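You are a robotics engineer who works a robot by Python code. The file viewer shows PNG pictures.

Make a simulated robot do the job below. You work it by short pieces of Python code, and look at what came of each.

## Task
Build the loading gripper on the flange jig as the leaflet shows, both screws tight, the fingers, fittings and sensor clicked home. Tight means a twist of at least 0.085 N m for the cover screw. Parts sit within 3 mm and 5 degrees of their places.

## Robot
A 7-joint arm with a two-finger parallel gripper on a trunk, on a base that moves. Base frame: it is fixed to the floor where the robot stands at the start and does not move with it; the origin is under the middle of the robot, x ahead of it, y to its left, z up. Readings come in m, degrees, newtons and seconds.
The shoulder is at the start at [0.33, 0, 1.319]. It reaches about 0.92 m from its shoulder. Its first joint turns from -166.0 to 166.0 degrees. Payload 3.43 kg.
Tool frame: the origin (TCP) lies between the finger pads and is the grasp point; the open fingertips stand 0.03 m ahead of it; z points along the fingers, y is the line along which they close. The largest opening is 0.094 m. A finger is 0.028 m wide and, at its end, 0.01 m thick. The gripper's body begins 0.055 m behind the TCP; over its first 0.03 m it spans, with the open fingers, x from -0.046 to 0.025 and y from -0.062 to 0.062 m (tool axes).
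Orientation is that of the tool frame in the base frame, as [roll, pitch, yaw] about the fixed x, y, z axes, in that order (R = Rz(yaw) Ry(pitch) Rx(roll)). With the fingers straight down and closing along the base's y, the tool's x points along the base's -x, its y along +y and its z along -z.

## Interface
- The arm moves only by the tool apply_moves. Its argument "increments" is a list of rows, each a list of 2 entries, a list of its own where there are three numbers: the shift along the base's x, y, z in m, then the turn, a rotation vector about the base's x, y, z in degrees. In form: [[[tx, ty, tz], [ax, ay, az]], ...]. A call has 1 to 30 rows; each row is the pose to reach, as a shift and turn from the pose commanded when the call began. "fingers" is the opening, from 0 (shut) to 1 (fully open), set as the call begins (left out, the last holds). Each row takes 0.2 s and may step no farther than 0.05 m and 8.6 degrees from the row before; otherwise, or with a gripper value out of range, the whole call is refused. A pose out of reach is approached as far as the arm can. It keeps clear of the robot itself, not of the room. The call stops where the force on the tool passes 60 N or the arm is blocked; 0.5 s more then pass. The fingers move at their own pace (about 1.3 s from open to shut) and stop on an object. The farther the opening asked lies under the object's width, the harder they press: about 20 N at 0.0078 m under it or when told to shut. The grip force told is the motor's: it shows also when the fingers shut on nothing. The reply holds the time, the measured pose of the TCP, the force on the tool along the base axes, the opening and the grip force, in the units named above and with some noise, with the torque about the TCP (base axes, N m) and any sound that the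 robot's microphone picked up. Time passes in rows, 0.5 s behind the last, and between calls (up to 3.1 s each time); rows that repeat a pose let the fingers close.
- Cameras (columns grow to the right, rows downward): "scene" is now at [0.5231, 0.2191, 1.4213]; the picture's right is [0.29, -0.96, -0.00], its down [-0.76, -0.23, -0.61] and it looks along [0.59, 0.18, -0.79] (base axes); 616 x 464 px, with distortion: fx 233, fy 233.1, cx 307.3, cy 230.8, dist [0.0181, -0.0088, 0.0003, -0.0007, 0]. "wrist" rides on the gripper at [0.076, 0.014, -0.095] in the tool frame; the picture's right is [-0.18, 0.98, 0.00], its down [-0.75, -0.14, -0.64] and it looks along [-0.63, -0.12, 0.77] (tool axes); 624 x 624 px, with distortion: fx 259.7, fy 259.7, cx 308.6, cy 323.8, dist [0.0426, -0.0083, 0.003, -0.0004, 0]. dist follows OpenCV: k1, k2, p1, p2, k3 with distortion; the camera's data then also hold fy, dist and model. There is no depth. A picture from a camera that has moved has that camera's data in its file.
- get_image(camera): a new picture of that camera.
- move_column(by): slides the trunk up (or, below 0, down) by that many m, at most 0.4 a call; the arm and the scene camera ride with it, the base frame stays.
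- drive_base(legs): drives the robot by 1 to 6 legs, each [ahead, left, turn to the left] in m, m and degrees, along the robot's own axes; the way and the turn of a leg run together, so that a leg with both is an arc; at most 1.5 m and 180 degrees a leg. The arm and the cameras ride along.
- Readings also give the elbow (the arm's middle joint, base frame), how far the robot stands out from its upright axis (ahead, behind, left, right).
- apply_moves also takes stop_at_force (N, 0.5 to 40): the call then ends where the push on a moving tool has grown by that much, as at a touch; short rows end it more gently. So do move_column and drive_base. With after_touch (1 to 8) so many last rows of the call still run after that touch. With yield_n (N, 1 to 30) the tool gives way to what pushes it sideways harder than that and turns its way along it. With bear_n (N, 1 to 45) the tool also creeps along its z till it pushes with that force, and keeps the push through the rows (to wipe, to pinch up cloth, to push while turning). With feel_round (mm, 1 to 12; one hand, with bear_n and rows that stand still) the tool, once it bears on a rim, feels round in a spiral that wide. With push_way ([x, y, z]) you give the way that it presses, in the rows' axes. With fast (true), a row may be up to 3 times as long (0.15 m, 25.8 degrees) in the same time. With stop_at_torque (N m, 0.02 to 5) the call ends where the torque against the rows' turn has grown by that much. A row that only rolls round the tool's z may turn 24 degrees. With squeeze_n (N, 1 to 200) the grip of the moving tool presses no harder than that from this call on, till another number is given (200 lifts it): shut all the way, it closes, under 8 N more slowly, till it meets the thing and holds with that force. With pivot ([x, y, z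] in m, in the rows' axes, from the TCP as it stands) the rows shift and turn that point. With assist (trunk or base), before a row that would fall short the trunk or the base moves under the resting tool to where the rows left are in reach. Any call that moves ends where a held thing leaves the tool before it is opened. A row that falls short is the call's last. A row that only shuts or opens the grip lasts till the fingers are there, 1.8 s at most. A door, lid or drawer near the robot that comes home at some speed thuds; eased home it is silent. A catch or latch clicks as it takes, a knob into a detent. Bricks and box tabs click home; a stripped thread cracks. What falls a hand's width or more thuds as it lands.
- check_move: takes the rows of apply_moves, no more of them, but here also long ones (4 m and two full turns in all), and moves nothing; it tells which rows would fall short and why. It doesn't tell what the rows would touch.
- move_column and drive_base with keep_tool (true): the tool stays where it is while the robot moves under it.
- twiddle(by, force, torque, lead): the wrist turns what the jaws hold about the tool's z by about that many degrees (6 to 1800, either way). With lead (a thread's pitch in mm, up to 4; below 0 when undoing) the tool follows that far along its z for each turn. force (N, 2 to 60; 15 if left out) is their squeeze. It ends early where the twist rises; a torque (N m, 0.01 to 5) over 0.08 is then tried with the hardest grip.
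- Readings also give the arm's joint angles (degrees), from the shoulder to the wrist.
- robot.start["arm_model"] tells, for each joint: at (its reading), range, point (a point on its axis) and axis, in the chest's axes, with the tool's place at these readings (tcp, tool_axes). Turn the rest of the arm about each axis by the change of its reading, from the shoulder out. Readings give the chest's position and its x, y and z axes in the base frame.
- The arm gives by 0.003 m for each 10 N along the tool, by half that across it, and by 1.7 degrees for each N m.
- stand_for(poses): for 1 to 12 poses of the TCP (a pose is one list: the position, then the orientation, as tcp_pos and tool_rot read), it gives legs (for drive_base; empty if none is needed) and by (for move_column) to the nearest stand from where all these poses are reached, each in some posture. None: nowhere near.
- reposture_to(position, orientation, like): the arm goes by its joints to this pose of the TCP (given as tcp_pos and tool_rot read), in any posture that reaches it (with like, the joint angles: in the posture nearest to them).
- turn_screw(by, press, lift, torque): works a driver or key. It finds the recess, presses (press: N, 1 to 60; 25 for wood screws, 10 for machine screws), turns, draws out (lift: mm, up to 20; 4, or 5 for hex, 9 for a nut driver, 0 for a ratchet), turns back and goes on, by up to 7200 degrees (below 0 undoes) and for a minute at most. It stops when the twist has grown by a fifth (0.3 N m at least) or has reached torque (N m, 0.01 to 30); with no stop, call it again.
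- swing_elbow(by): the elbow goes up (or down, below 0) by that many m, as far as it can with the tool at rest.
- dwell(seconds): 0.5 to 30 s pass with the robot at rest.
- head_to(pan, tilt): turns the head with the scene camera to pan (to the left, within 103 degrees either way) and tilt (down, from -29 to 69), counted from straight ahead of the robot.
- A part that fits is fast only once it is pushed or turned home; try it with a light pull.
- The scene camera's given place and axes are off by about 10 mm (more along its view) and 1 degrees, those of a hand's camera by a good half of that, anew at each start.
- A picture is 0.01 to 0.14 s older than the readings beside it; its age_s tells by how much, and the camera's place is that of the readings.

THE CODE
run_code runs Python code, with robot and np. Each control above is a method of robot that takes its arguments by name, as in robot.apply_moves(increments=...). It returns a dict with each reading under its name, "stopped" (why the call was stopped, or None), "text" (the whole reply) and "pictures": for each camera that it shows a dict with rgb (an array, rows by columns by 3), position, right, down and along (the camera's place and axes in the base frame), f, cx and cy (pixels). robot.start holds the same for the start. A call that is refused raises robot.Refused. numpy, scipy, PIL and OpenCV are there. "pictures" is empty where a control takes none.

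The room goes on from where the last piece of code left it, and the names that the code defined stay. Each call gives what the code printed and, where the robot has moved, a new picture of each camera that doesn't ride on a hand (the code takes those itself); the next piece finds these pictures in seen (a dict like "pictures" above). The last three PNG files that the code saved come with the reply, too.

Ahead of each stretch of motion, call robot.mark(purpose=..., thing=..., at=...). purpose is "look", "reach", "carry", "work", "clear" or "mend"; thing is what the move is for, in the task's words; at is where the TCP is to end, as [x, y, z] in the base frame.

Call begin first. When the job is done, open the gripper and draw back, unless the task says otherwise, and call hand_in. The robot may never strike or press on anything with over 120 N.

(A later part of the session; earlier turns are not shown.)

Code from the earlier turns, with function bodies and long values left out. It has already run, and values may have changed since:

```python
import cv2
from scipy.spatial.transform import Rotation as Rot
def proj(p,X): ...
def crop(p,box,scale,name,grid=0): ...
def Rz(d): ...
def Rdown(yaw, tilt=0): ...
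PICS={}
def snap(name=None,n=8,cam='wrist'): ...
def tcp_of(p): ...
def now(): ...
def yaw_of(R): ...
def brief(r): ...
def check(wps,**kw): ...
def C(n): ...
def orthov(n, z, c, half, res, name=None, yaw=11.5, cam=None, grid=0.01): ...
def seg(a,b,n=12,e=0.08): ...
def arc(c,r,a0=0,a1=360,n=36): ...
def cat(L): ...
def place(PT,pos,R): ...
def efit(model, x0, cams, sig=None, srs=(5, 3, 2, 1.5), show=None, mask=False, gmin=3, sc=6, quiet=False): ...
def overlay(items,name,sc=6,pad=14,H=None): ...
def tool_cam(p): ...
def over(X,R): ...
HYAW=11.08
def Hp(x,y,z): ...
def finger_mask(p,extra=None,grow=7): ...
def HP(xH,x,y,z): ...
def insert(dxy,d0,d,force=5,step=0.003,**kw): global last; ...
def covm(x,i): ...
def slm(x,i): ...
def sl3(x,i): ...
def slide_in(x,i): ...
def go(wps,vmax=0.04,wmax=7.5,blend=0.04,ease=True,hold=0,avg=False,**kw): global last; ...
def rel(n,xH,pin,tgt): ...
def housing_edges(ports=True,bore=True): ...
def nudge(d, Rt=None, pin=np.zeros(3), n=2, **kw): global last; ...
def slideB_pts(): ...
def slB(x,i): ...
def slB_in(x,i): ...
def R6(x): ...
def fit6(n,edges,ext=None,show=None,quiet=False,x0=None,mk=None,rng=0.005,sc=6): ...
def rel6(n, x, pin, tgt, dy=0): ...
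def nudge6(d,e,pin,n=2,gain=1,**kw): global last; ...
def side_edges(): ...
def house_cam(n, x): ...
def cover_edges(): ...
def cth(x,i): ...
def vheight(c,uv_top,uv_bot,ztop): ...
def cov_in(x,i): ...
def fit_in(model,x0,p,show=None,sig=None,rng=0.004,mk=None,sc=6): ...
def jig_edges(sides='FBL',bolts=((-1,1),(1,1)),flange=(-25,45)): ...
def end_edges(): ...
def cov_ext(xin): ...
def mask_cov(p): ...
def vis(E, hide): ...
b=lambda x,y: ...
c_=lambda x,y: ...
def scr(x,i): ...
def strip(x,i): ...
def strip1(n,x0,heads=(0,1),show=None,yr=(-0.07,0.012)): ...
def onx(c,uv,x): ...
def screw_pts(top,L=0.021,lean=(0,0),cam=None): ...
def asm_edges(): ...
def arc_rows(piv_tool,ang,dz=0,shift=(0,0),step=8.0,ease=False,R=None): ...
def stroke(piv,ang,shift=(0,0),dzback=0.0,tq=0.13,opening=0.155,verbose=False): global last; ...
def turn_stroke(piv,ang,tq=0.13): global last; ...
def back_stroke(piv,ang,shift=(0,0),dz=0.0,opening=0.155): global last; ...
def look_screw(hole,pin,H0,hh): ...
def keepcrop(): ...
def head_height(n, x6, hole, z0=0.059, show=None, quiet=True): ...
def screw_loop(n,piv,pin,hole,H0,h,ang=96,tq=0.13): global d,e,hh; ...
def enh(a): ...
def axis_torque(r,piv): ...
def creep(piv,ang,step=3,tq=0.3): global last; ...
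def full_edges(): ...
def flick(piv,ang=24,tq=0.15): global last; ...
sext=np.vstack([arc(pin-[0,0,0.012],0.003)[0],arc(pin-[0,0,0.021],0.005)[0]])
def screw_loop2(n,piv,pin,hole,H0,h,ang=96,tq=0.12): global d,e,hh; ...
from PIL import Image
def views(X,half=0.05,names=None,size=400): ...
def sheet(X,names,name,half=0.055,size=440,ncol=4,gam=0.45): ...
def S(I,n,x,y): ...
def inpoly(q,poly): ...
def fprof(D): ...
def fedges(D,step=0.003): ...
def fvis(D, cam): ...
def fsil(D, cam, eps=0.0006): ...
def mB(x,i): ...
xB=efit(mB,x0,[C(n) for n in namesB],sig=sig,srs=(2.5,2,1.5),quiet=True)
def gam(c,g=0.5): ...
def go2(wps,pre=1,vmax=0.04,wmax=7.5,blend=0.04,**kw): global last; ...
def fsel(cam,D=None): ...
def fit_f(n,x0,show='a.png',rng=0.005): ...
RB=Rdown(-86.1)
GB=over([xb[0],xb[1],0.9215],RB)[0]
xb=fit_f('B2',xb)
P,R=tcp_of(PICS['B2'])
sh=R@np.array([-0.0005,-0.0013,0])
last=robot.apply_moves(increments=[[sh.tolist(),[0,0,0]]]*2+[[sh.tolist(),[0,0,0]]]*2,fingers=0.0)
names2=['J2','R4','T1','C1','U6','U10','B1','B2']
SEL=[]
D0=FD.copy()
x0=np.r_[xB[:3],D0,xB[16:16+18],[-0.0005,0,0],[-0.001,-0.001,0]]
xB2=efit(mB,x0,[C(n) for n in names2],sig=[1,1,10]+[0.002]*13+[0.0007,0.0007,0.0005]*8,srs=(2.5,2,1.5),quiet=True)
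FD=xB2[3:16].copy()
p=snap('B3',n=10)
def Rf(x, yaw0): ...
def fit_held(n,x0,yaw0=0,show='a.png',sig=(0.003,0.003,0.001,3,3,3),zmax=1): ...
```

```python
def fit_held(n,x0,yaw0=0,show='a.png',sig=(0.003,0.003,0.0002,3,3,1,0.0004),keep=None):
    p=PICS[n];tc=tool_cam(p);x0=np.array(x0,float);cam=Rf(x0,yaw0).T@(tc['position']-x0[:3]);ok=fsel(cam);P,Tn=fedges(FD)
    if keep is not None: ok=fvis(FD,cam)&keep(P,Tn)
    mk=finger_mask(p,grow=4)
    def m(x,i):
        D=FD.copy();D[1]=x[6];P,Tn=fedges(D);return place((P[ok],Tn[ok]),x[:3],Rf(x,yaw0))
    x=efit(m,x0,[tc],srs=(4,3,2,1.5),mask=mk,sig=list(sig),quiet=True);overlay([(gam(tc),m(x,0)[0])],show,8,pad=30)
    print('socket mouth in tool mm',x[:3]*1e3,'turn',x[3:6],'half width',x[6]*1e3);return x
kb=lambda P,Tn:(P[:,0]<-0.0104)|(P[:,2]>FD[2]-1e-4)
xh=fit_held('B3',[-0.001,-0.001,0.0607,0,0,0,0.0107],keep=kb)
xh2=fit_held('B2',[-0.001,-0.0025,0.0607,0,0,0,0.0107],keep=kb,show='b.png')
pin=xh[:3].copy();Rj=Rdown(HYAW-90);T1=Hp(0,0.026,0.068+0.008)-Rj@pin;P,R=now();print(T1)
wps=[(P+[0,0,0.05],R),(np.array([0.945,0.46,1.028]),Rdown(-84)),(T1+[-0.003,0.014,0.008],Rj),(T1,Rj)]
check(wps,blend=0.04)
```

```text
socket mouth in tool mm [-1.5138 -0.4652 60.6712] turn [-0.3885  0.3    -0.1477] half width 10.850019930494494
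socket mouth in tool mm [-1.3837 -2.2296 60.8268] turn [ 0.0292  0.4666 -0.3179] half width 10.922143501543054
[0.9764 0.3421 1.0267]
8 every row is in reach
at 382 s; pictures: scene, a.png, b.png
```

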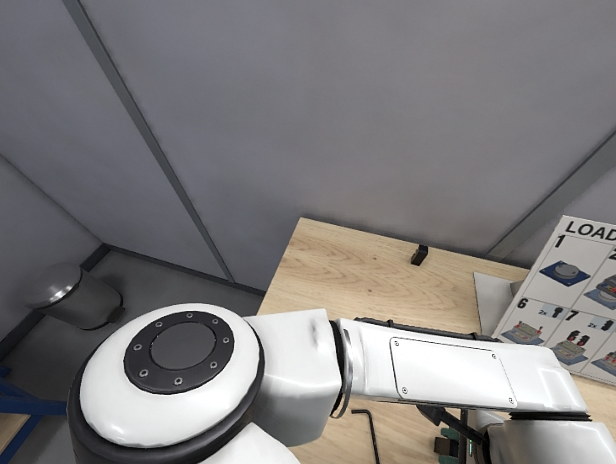

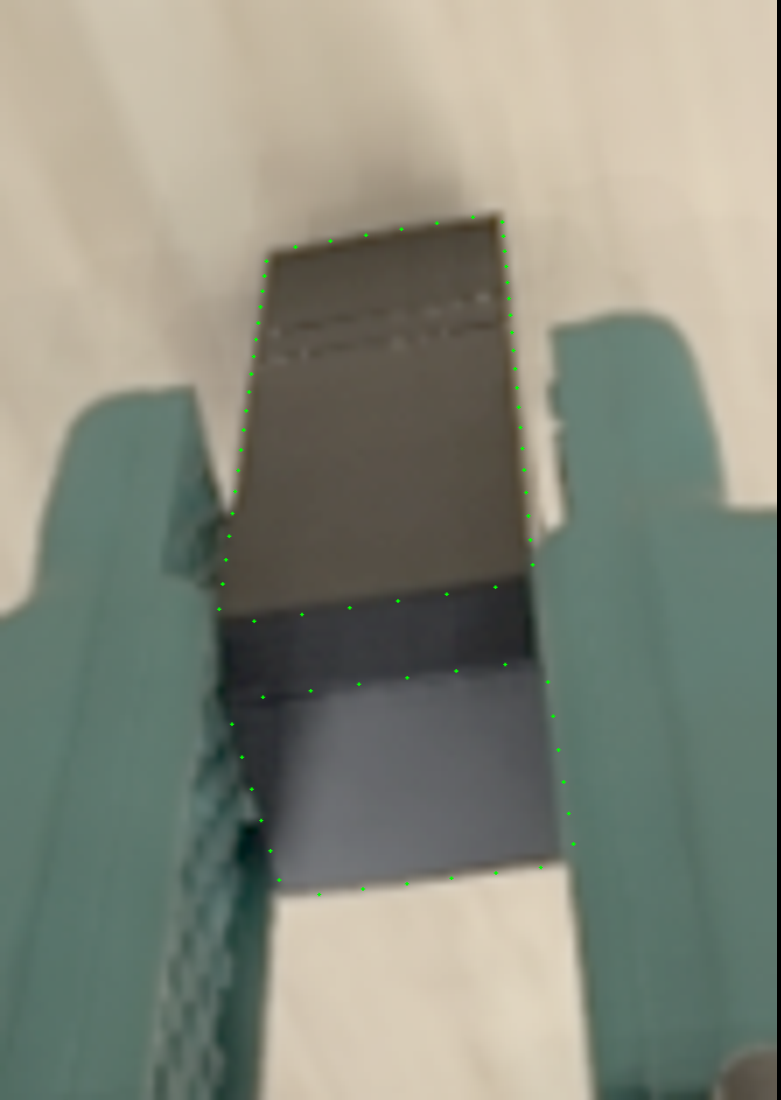

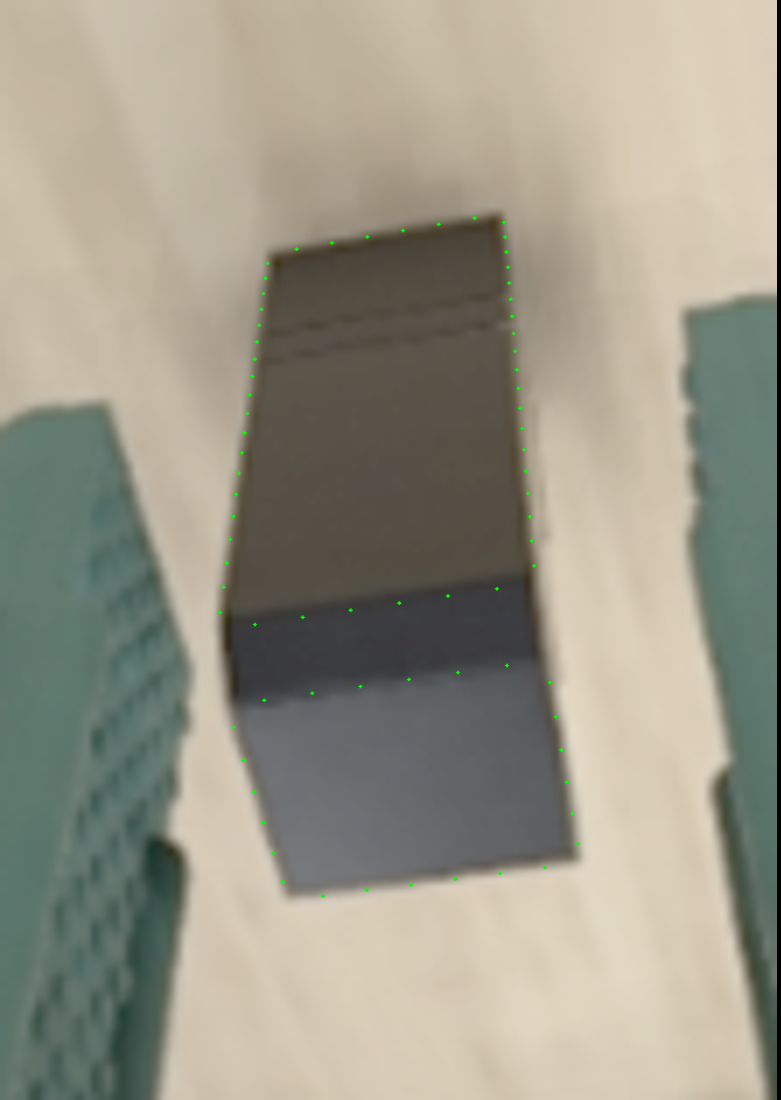

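```python
robot.mark(purpose='carry',thing='first finger',at=(T1-[0,0,0.023]).tolist())
go(wps,vmax=0.035,blend=0.04,avg=True)
p=snap('B4',n=10)
xh=fit_held('B4',np.r_[xh[:3],0,0,0,xh[6]],keep=kb,show='b.png');pin=xh[:3]-[0.00025,0,0]
fext=place(fedges(FD),xh[:3],Rf(xh,0))[0]
x6=fit6('B4',asm_edges(),fext,show='a.png');d,e=rel6('B4',x6,pin,(0,0.026,0.068),-90)
```

```text
{'time_s': 384.6, 'tcp_pos': [0.9765, 0.3421, 1.027], 'tool_rot': [-179.8, 0.0, 101.1], 'force': [-0.3, -0.1, -1.0], 'ft_torque': [0.0, -0.03, 0.02], 'finger_gap': 0.0263, 'grip_force': 20.0, 'joint angles': [-29.1, 77.1, 98.5, 129.5, -74.9, -91.7, -10.1], 'stopped': None}
  >> joints allow a turn about the tool's z of: [190.0, -170.0]
  at [0.9761 0.3423 1.0279] err mm [-0.2654  0.2459  1.1965] rot err [-0.1307  0.157   0.1177]
socket mouth in tool mm [-0.9525 -0.4743 59.2107] turn [-0.0299 -0.8779  0.2545] half width 10.71973286222892
fit [ 0.9815  0.3148 11.2374  0.8914 -2.2162 -0.6744] sd [0.0003 0.0004 0.2118 0.0008 0.3296 0.4231] n 77 med px 0.19
part - place (housing axes) mm [-0.2341 -2.4247 10.2486]  turn error deg [ 2.0873  0.8262 -0.0359]
at 385 s; pictures: scene, b.png, a.png
```

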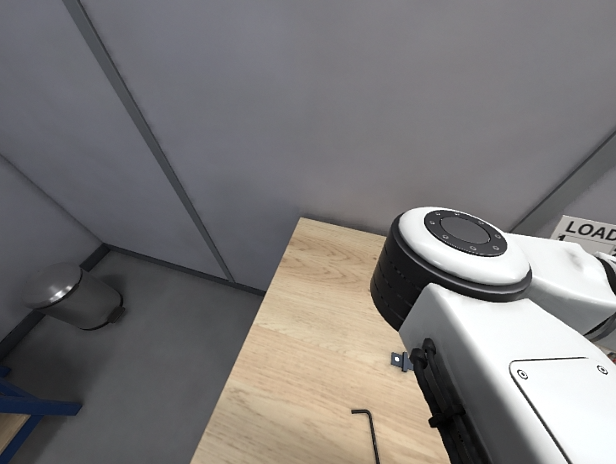

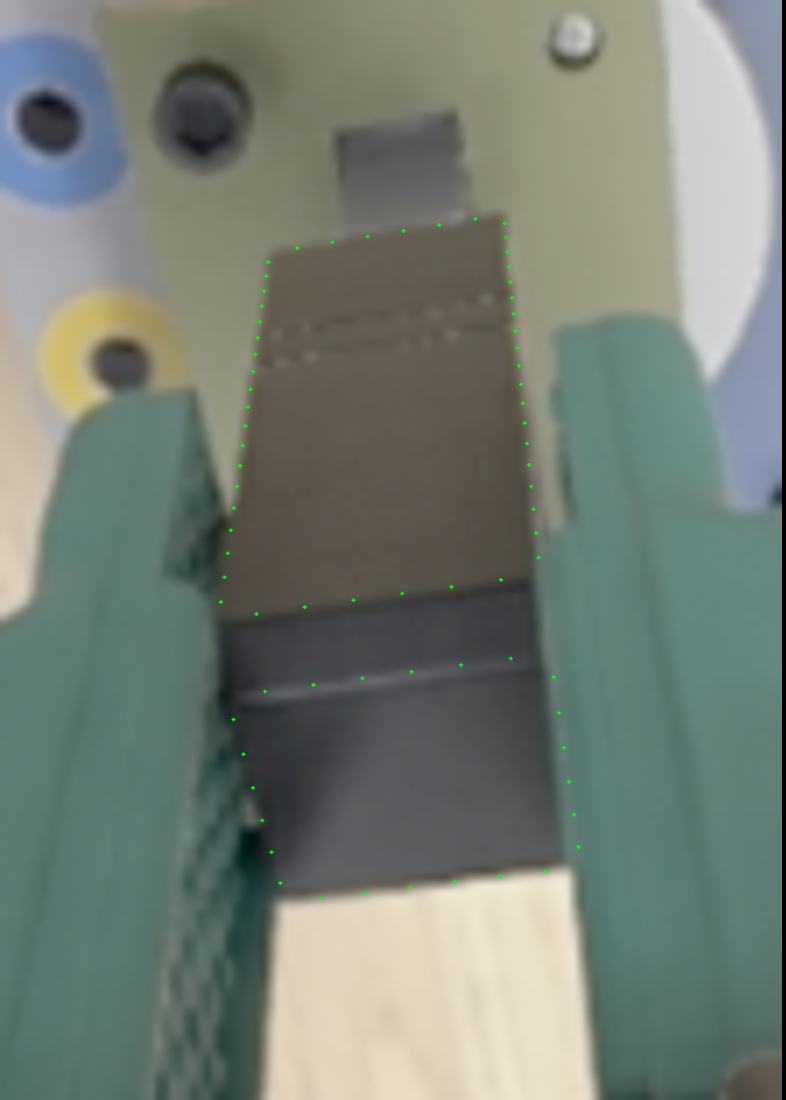

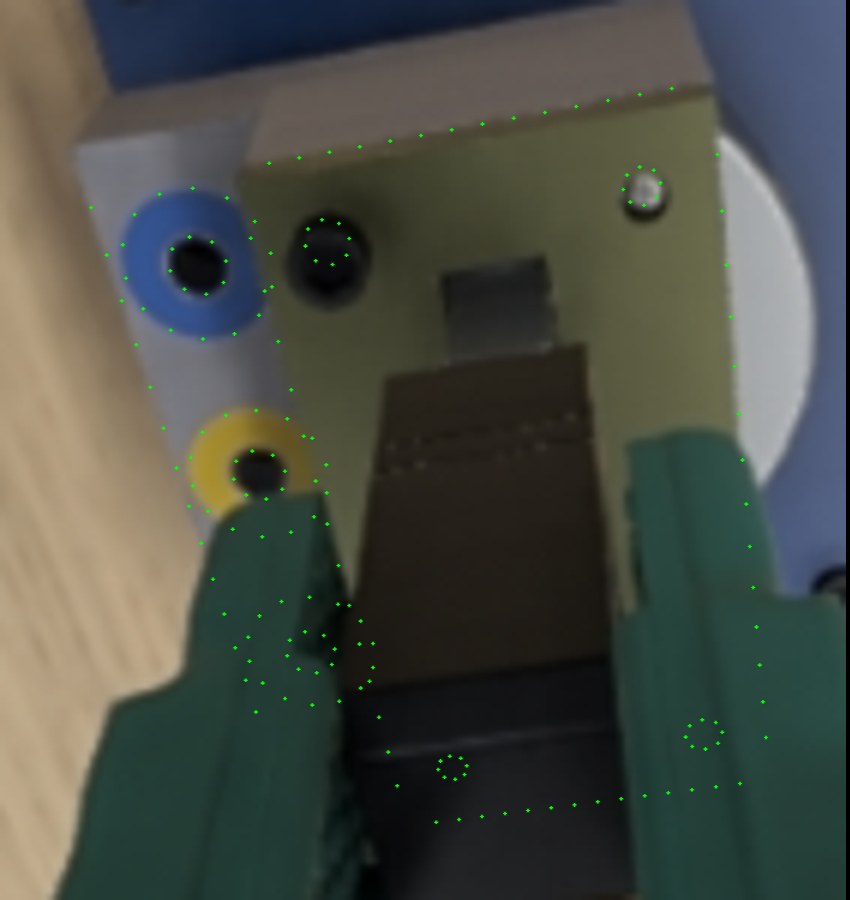

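```python
Image.fromarray(gam(PICS['B4'],0.7)['rgb']).crop((150,60,470,380)).resize((1280,1280),Image.BICUBIC).save('a.png')
```

```text
at 385 s; pictures: a.png
```

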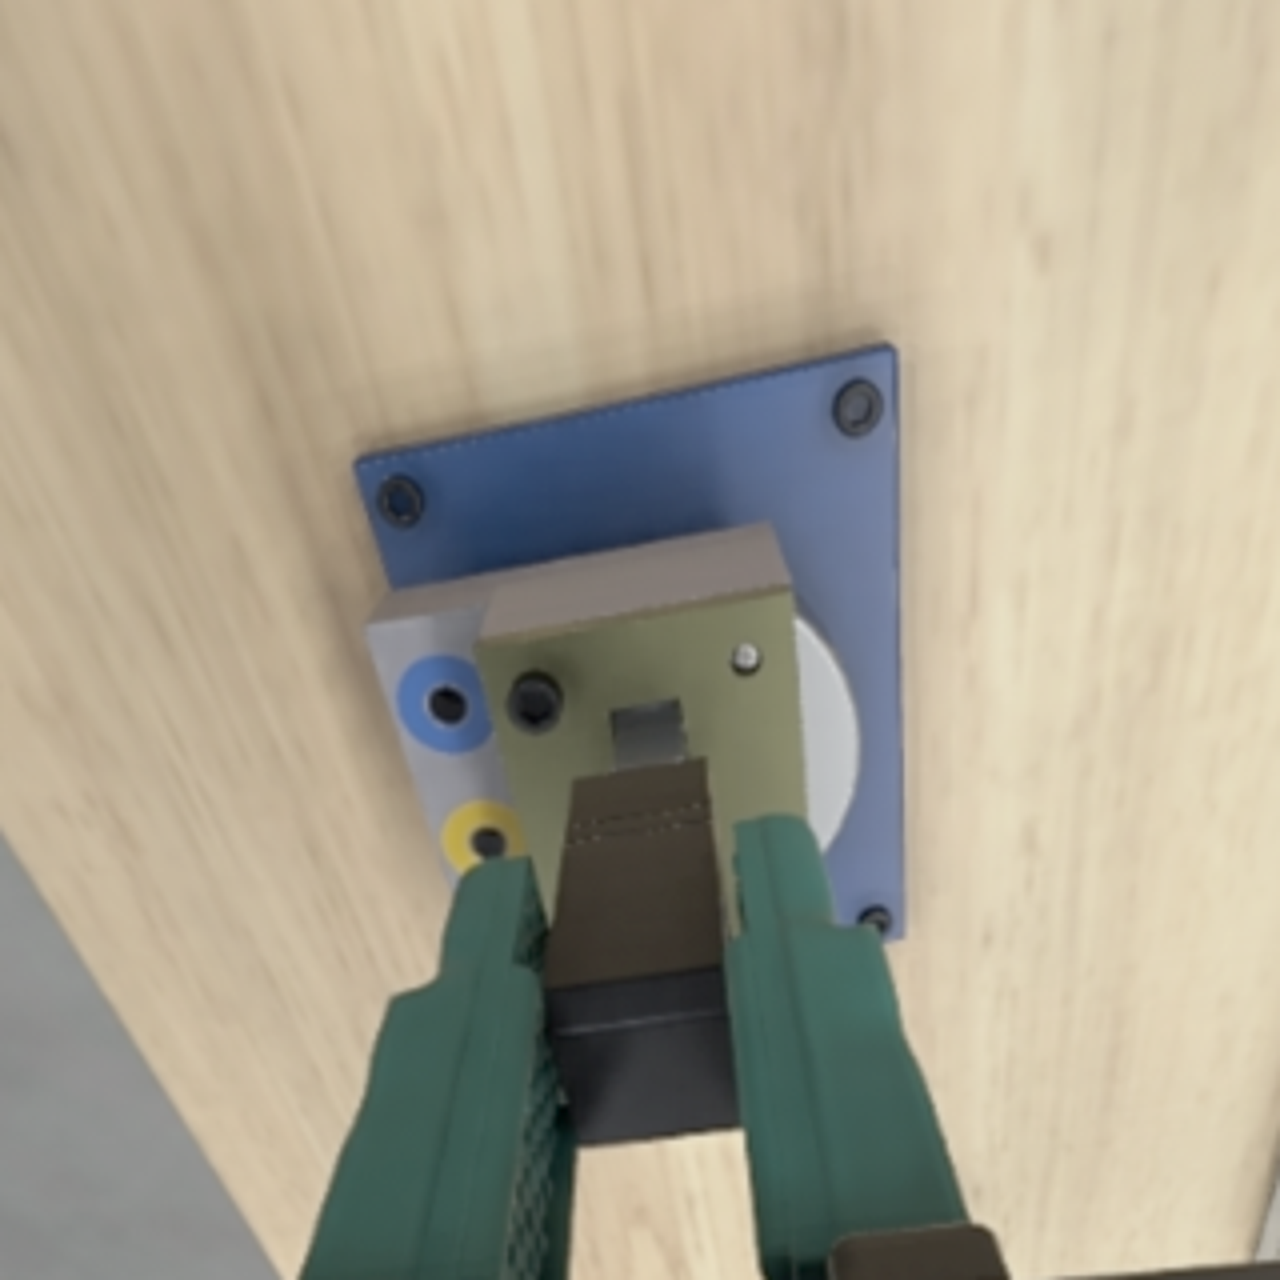

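```python
def end2_edges():
    return cat([jig_edges(),seg((-.0281,.0501,.042),(.0281,.0501,.042),14),seg((-.054,.0501,0),(.0281,.0501,0),14),seg((.0281,.0501,.048),(.0281,-.05,.048),14),seg((-.0281,.0501,.048),(-.0281,-.05,.048),14),seg((.0281,.0501,0),(.0281,.0501,.042),5),seg((-.054,-.03,.022),(-.054,.05,.022),12),arc((-.042,.032,.022),.0104,60,270,n=12),arc((-.042,0,.022),.0104,60,200,n=8),arc((-.042,.032,.022),.004,n=8),arc((-.042,0,.022),.004,n=8)])
x6=fit6('B4',end2_edges(),fext,show='a.png');pin=np.array([-0.0017,-0.0005,0.0607]);d,e=rel6('B4',x6,pin,(0,0.026,0.068),-90)
# posts
def post_edges(y,z=0.068,hw=0.006): 
    return cat([seg((-hw,y-hw,0.048),(-hw,y+hw,0.048),5,e=0.15),seg((-hw,y-hw,0.05),(-hw,y-hw,z-0.002),5),seg((-hw,y+hw,0.05),(-hw,y+hw,z-0.002),5),seg((hw,y-hw,z-0.001),(hw,y+hw,z-0.001),5,e=0.15)])
ims=[]
for n in['V3','V4']:
    xv=fit6(n,asm_edges(),sext,quiet=True);hc=house_cam(n,xv)
    ims.append(orthov(n,0.068,(0,0),0.04,0.0001,yaw=0,cam=gam(hc,0.7)))
for im in ims:
    for y in(-0.026,0.026):
        cv2.rectangle(im,(int(400-(y+0.006)*1e4),340),(int(400-(y-0.006)*1e4),460),(0,255,0),1)
Image.fromarray(np.vstack([i[250:550] for i in ims])).resize((1600,1200),Image.BICUBIC).save('b.png')
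```

```text
fit [ 0.9813  0.3161 11.2451  0.8904  0.9643 -0.1   ] sd [0.0001 0.0001 0.059  0.0002 0.1009 0.0902] n 188 med px 0.2
part - place (housing axes) mm [-0.3103  0.2195  8.3697]  turn error deg [-1.0945  0.2596 -0.0486]
at 385 s; pictures: a.png, b.png
```

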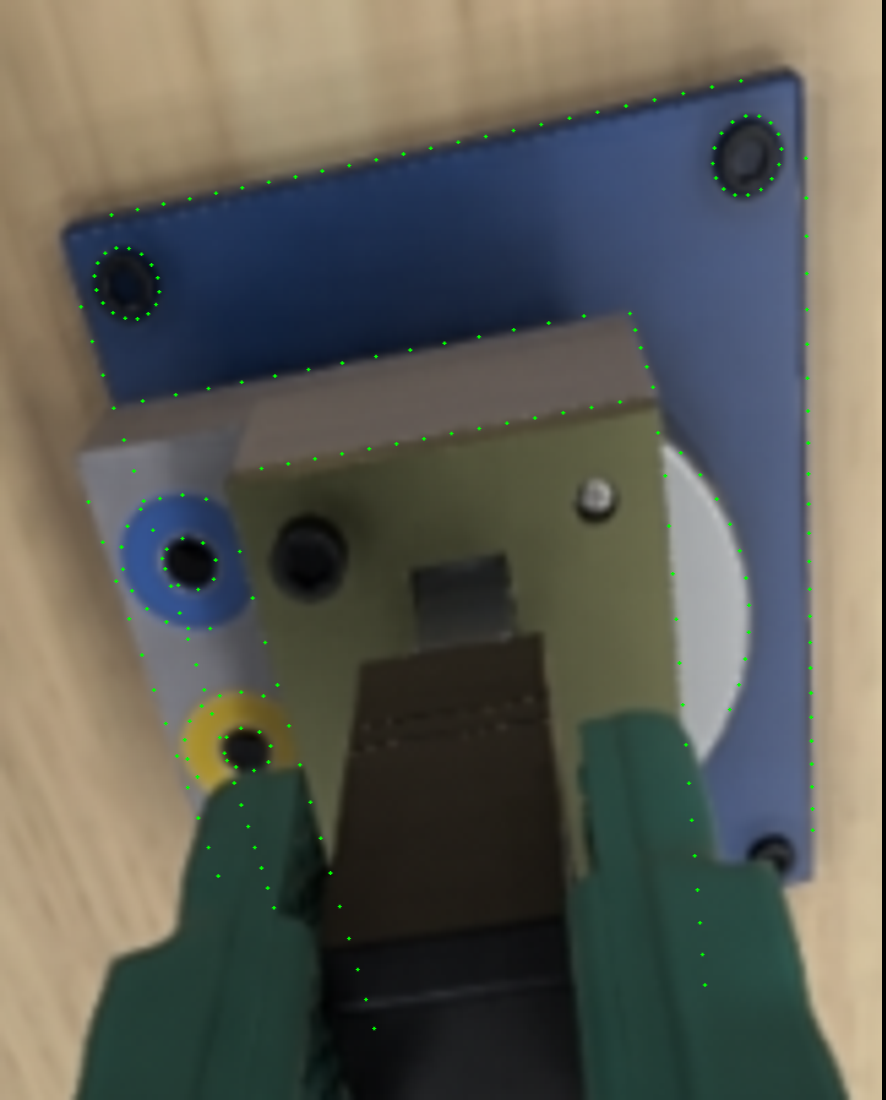

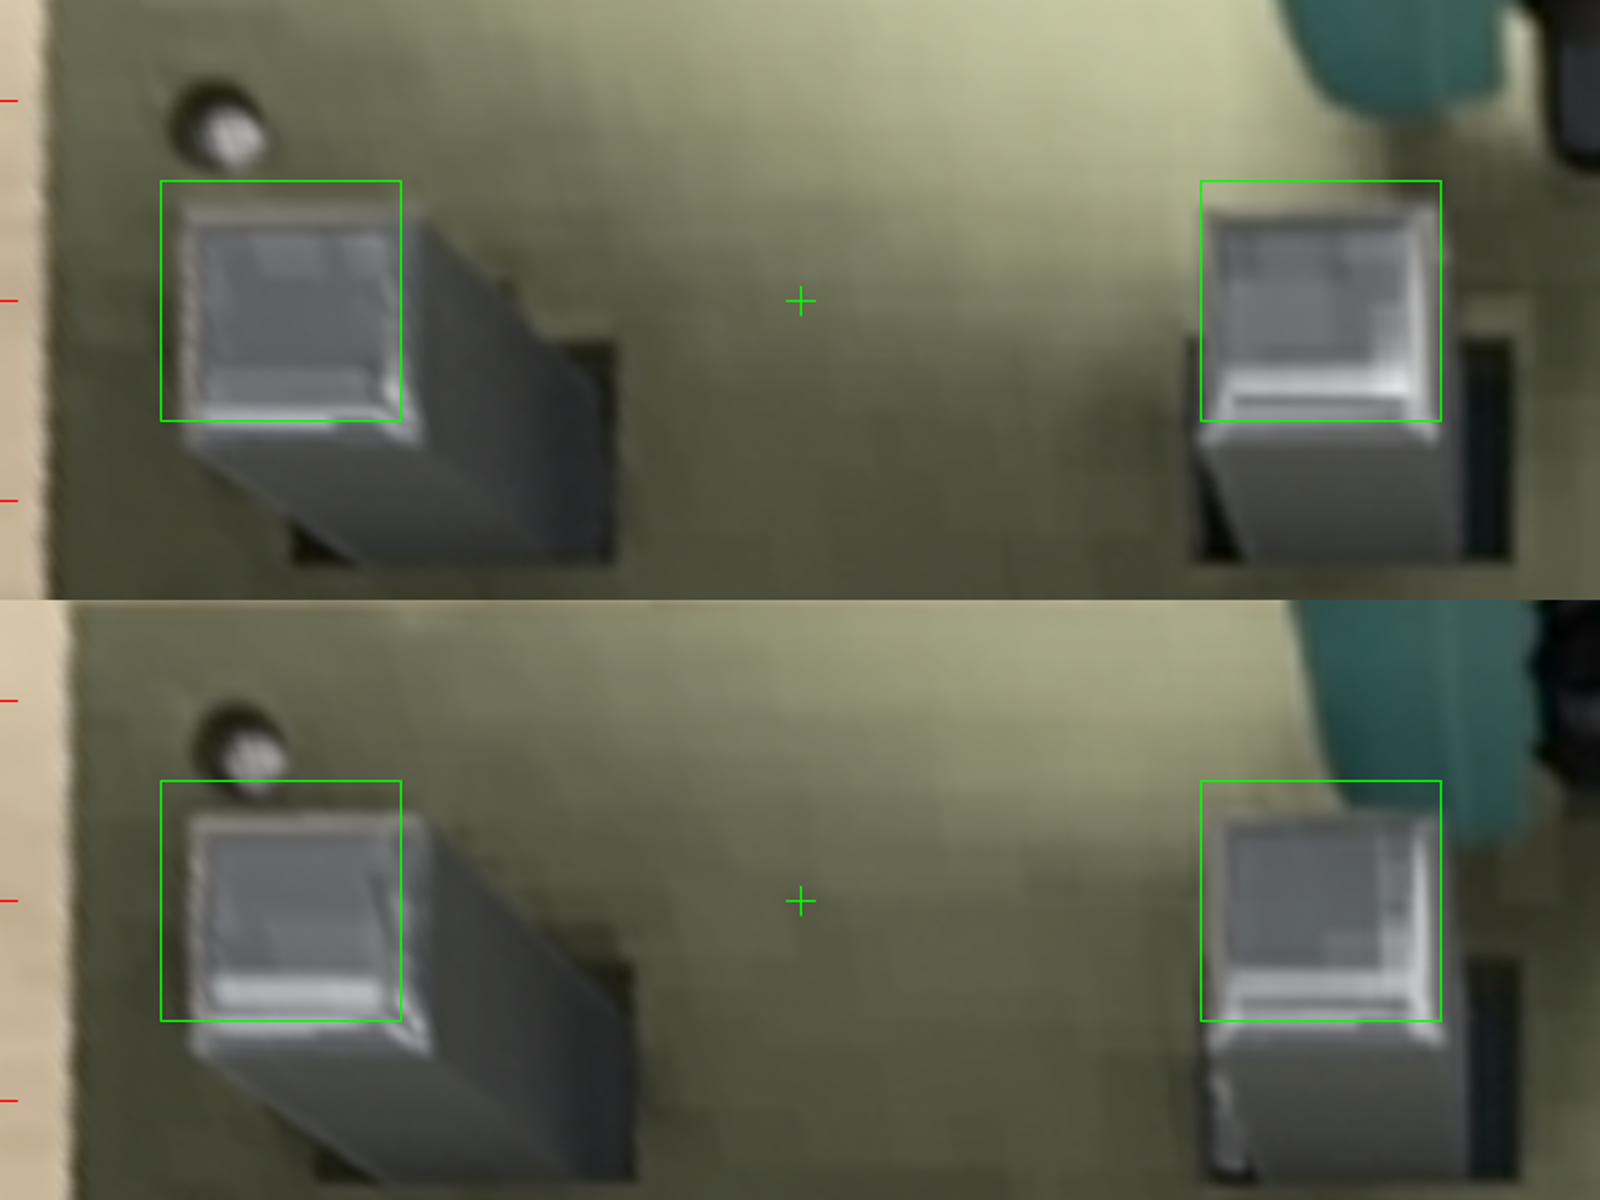

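```python
insert(-d[:2]*0.5,0.003,0.028,force=4,step=0.003)
p=snap('B5',n=10)
x6=fit6('B5',end2_edges(),fext,show='a.png');d,e=rel6('B5',x6,pin,(0,0.026,0.068),-90)
xh5=fit_held('B5',[-0.0015,-0.0005,0.0607,0,0,0,0.01085],keep=kb,show='b.png')
```

```text
{'time_s': 387.0, 'tcp_pos': [0.9768, 0.3405, 0.9989], 'tool_rot': [-179.8, 0.0, 101.1], 'force': [-0.5, -0.5, -1.9], 'ft_torque': [0.01, 0.04, 0.0], 'finger_gap': 0.0263, 'grip_force': 20.5, 'joint angles': [-29.3, 75.1, 102.4, 127.7, -70.9, -89.4, -9.0], 'stopped': None}
  >> joints allow a turn about the tool's z of: [190.0, -170.0]
  moved mm [  0.0979  -3.3554 -27.8393] at [0.9762 0.339  1.    ]
fit [ 0.9804  0.3149 11.3038  0.8902  1.0525 -0.114 ] sd [0.0001 0.0001 0.0594 0.0002 0.0975 0.0812] n 179 med px 0.2
part - place (housing axes) mm [  0.1487  -2.4884 -19.2775]  turn error deg [-1.1541  0.3234 -0.1963]
socket mouth in tool mm [-0.4649 -0.3706 58.3147] turn [-0.0017 -0.9631  0.2692] half width 10.65152789186011
at 387 s; pictures: scene, a.png, b.png
```

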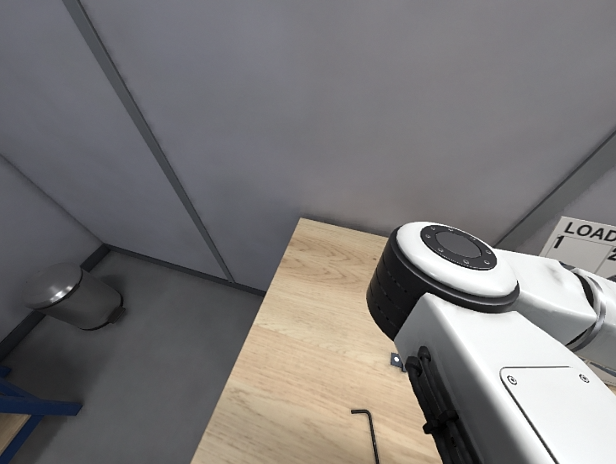

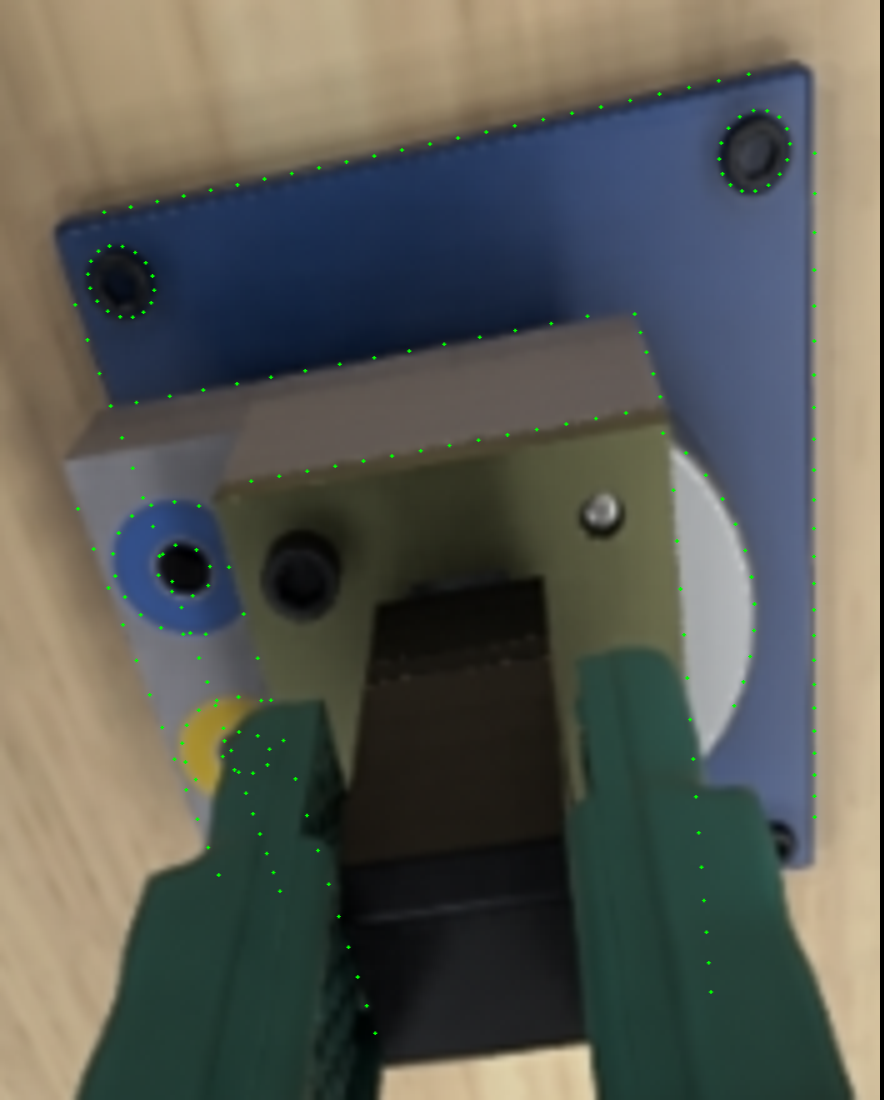

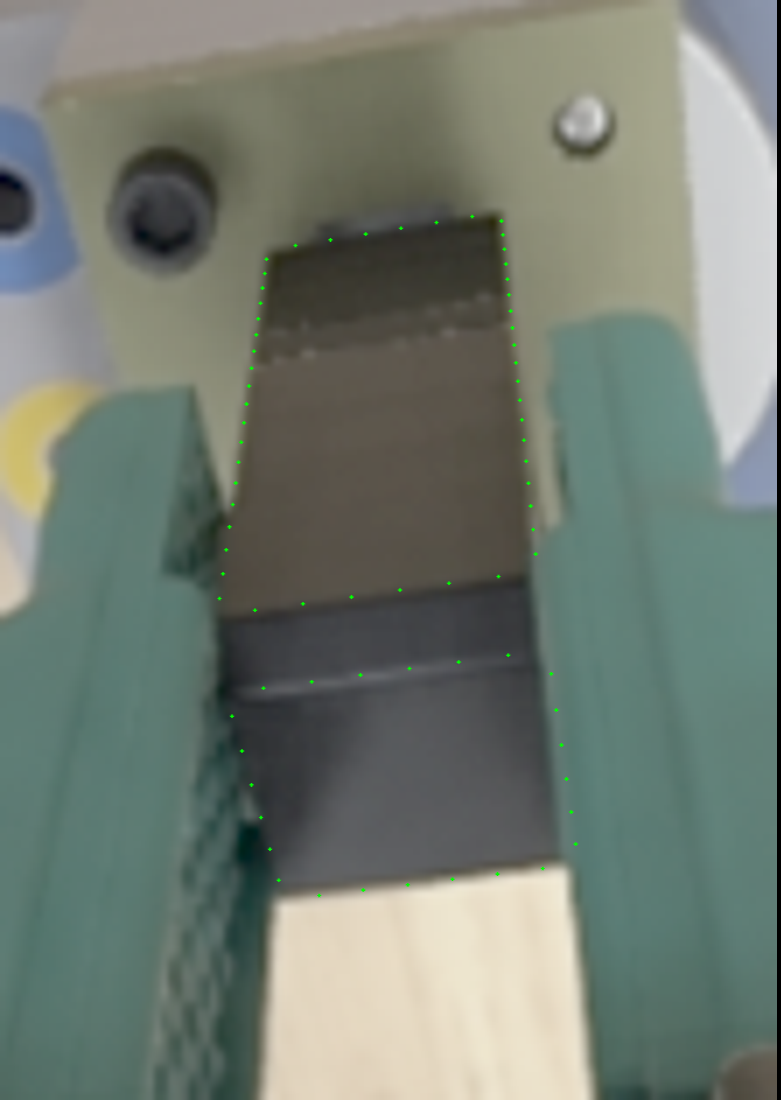

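```python
robot.mark(purpose='work',thing='first finger',at=(T1-[0,0,0.03]).tolist())
insert(-d[:2]*0.8,0.0,0.009,force=18,step=0.0015)
p=snap('B6',n=10)
x6=fit6('B6',end2_edges(),fext,show='a.png');d,e=rel6('B6',x6,pin,(0,0.026,0.068),-90)
xh5=fit_held('B6',[-0.0015,-0.0005,0.0607,0,0,0,0.01085],keep=kb,show='b.png')
```

```text
{'time_s': 388.8, 'tcp_pos': [0.9769, 0.3423, 0.9995], 'tool_rot': [-179.8, 0.0, 101.1], 'force': [-0.1, -1.3, -2.7], 'ft_torque': [-0.02, -0.04, -0.02], 'finger_gap': 0.026, 'grip_force': 20.2, 'joint angles': [-29.5, 75.0, 102.4, 127.8, -70.9, -89.5, -8.9], 'stopped': "stopped in row 7: the force on the tool changed by as much as was asked; the commanded pose now lies on the row's line, as far along as the tool got"}
  >> joints allow a turn about the tool's z of: [190.0, -170.0]
  >> heard: snap
  >> stopped in row 7: the force on the tool changed by as much as was asked; the commanded pose now lies on the row's line, as far along as the tool got
  moved mm [ 0.034   1.7176 -0.617 ] at [0.9762 0.3407 0.9994]
fit [ 0.9803  0.3155 11.1884  0.8897  1.0827 -0.0584] sd [0.0001 0.0001 0.0632 0.0002 0.099  0.074 ] n 176 med px 0.2
part - place (housing axes) mm [  0.3019  -1.3596 -19.4636]  turn error deg [-1.1728  0.3469 -0.1798]
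socket mouth in tool mm [-1.1395 -0.7393 60.7048] turn [-0.0477  0.1701  0.0377] half width 10.855676308412587
at 389 s; pictures: scene, a.png, b.png
```

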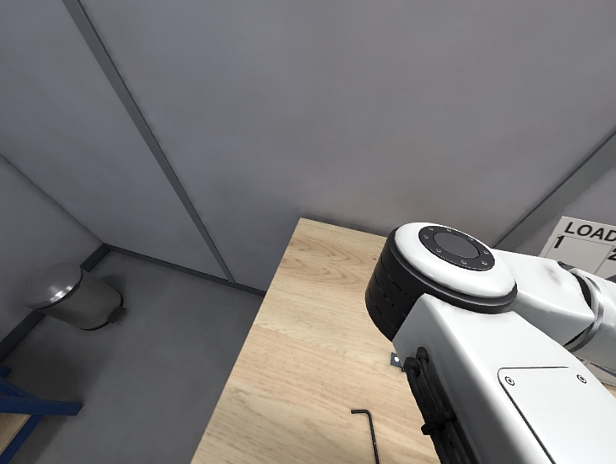

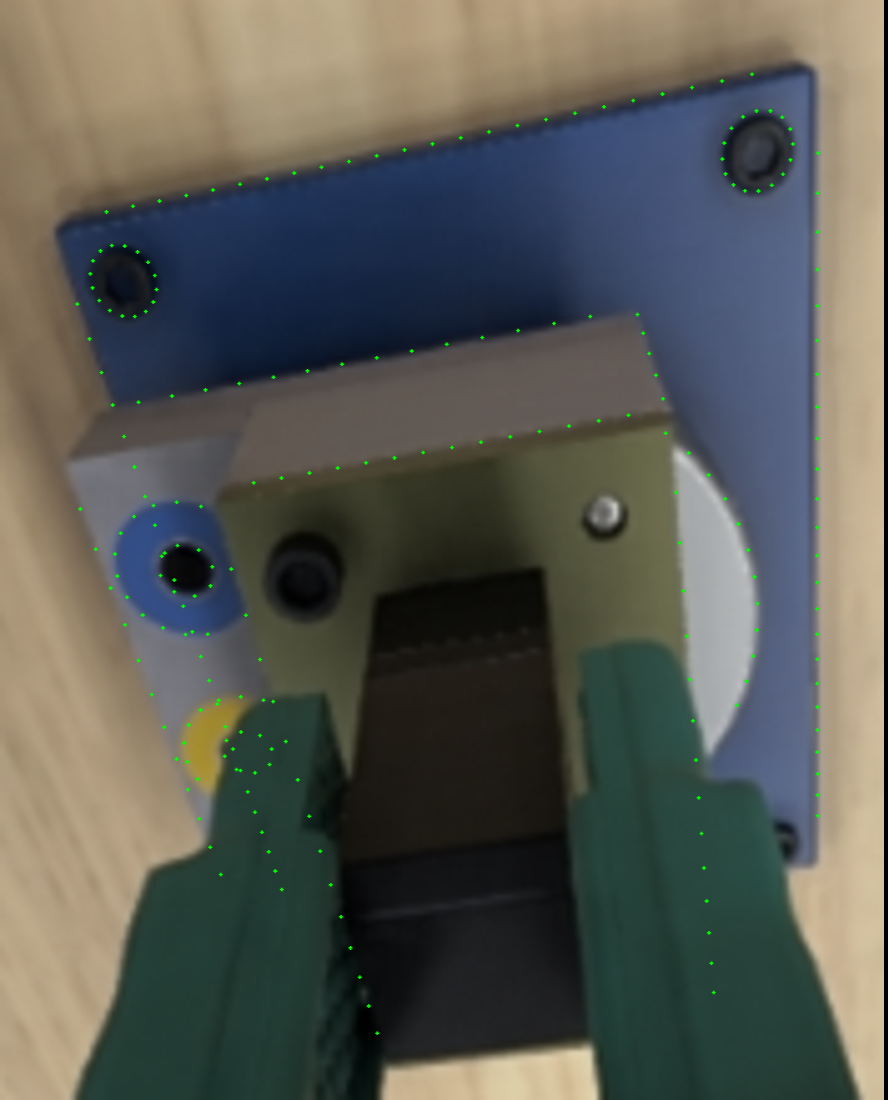

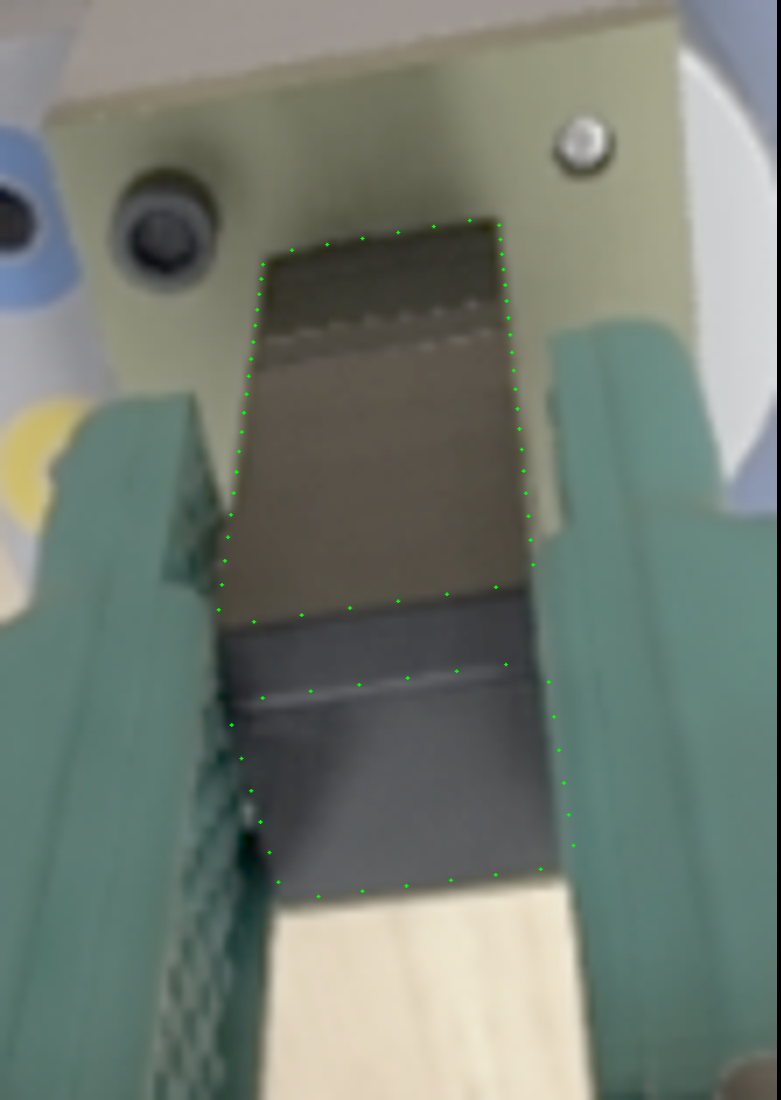

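```python
a=[np.array(Image.fromarray(gam(PICS[n],0.6)['rgb']).crop(b).resize(((b[2]-b[0])*6,(b[3]-b[1])*6),Image.LANCZOS)) for n,b in(('W1',(120,240,260,420)),('W1',(380,240,520,420)))]
Image.fromarray(np.hstack(a)).save('a.png')
a=[np.array(Image.fromarray(gam(PICS[n],0.6)['rgb']).crop(b).resize(((b[2]-b[0])*6,(b[3]-b[1])*6),Image.LANCZOS)) for n,b in(('B1',(190,240,320,420)),('B3',(230,240,400,420)))]
Image.fromarray(np.hstack(a)).save('b.png')
```

```text
at 389 s; pictures: a.png, b.png
```

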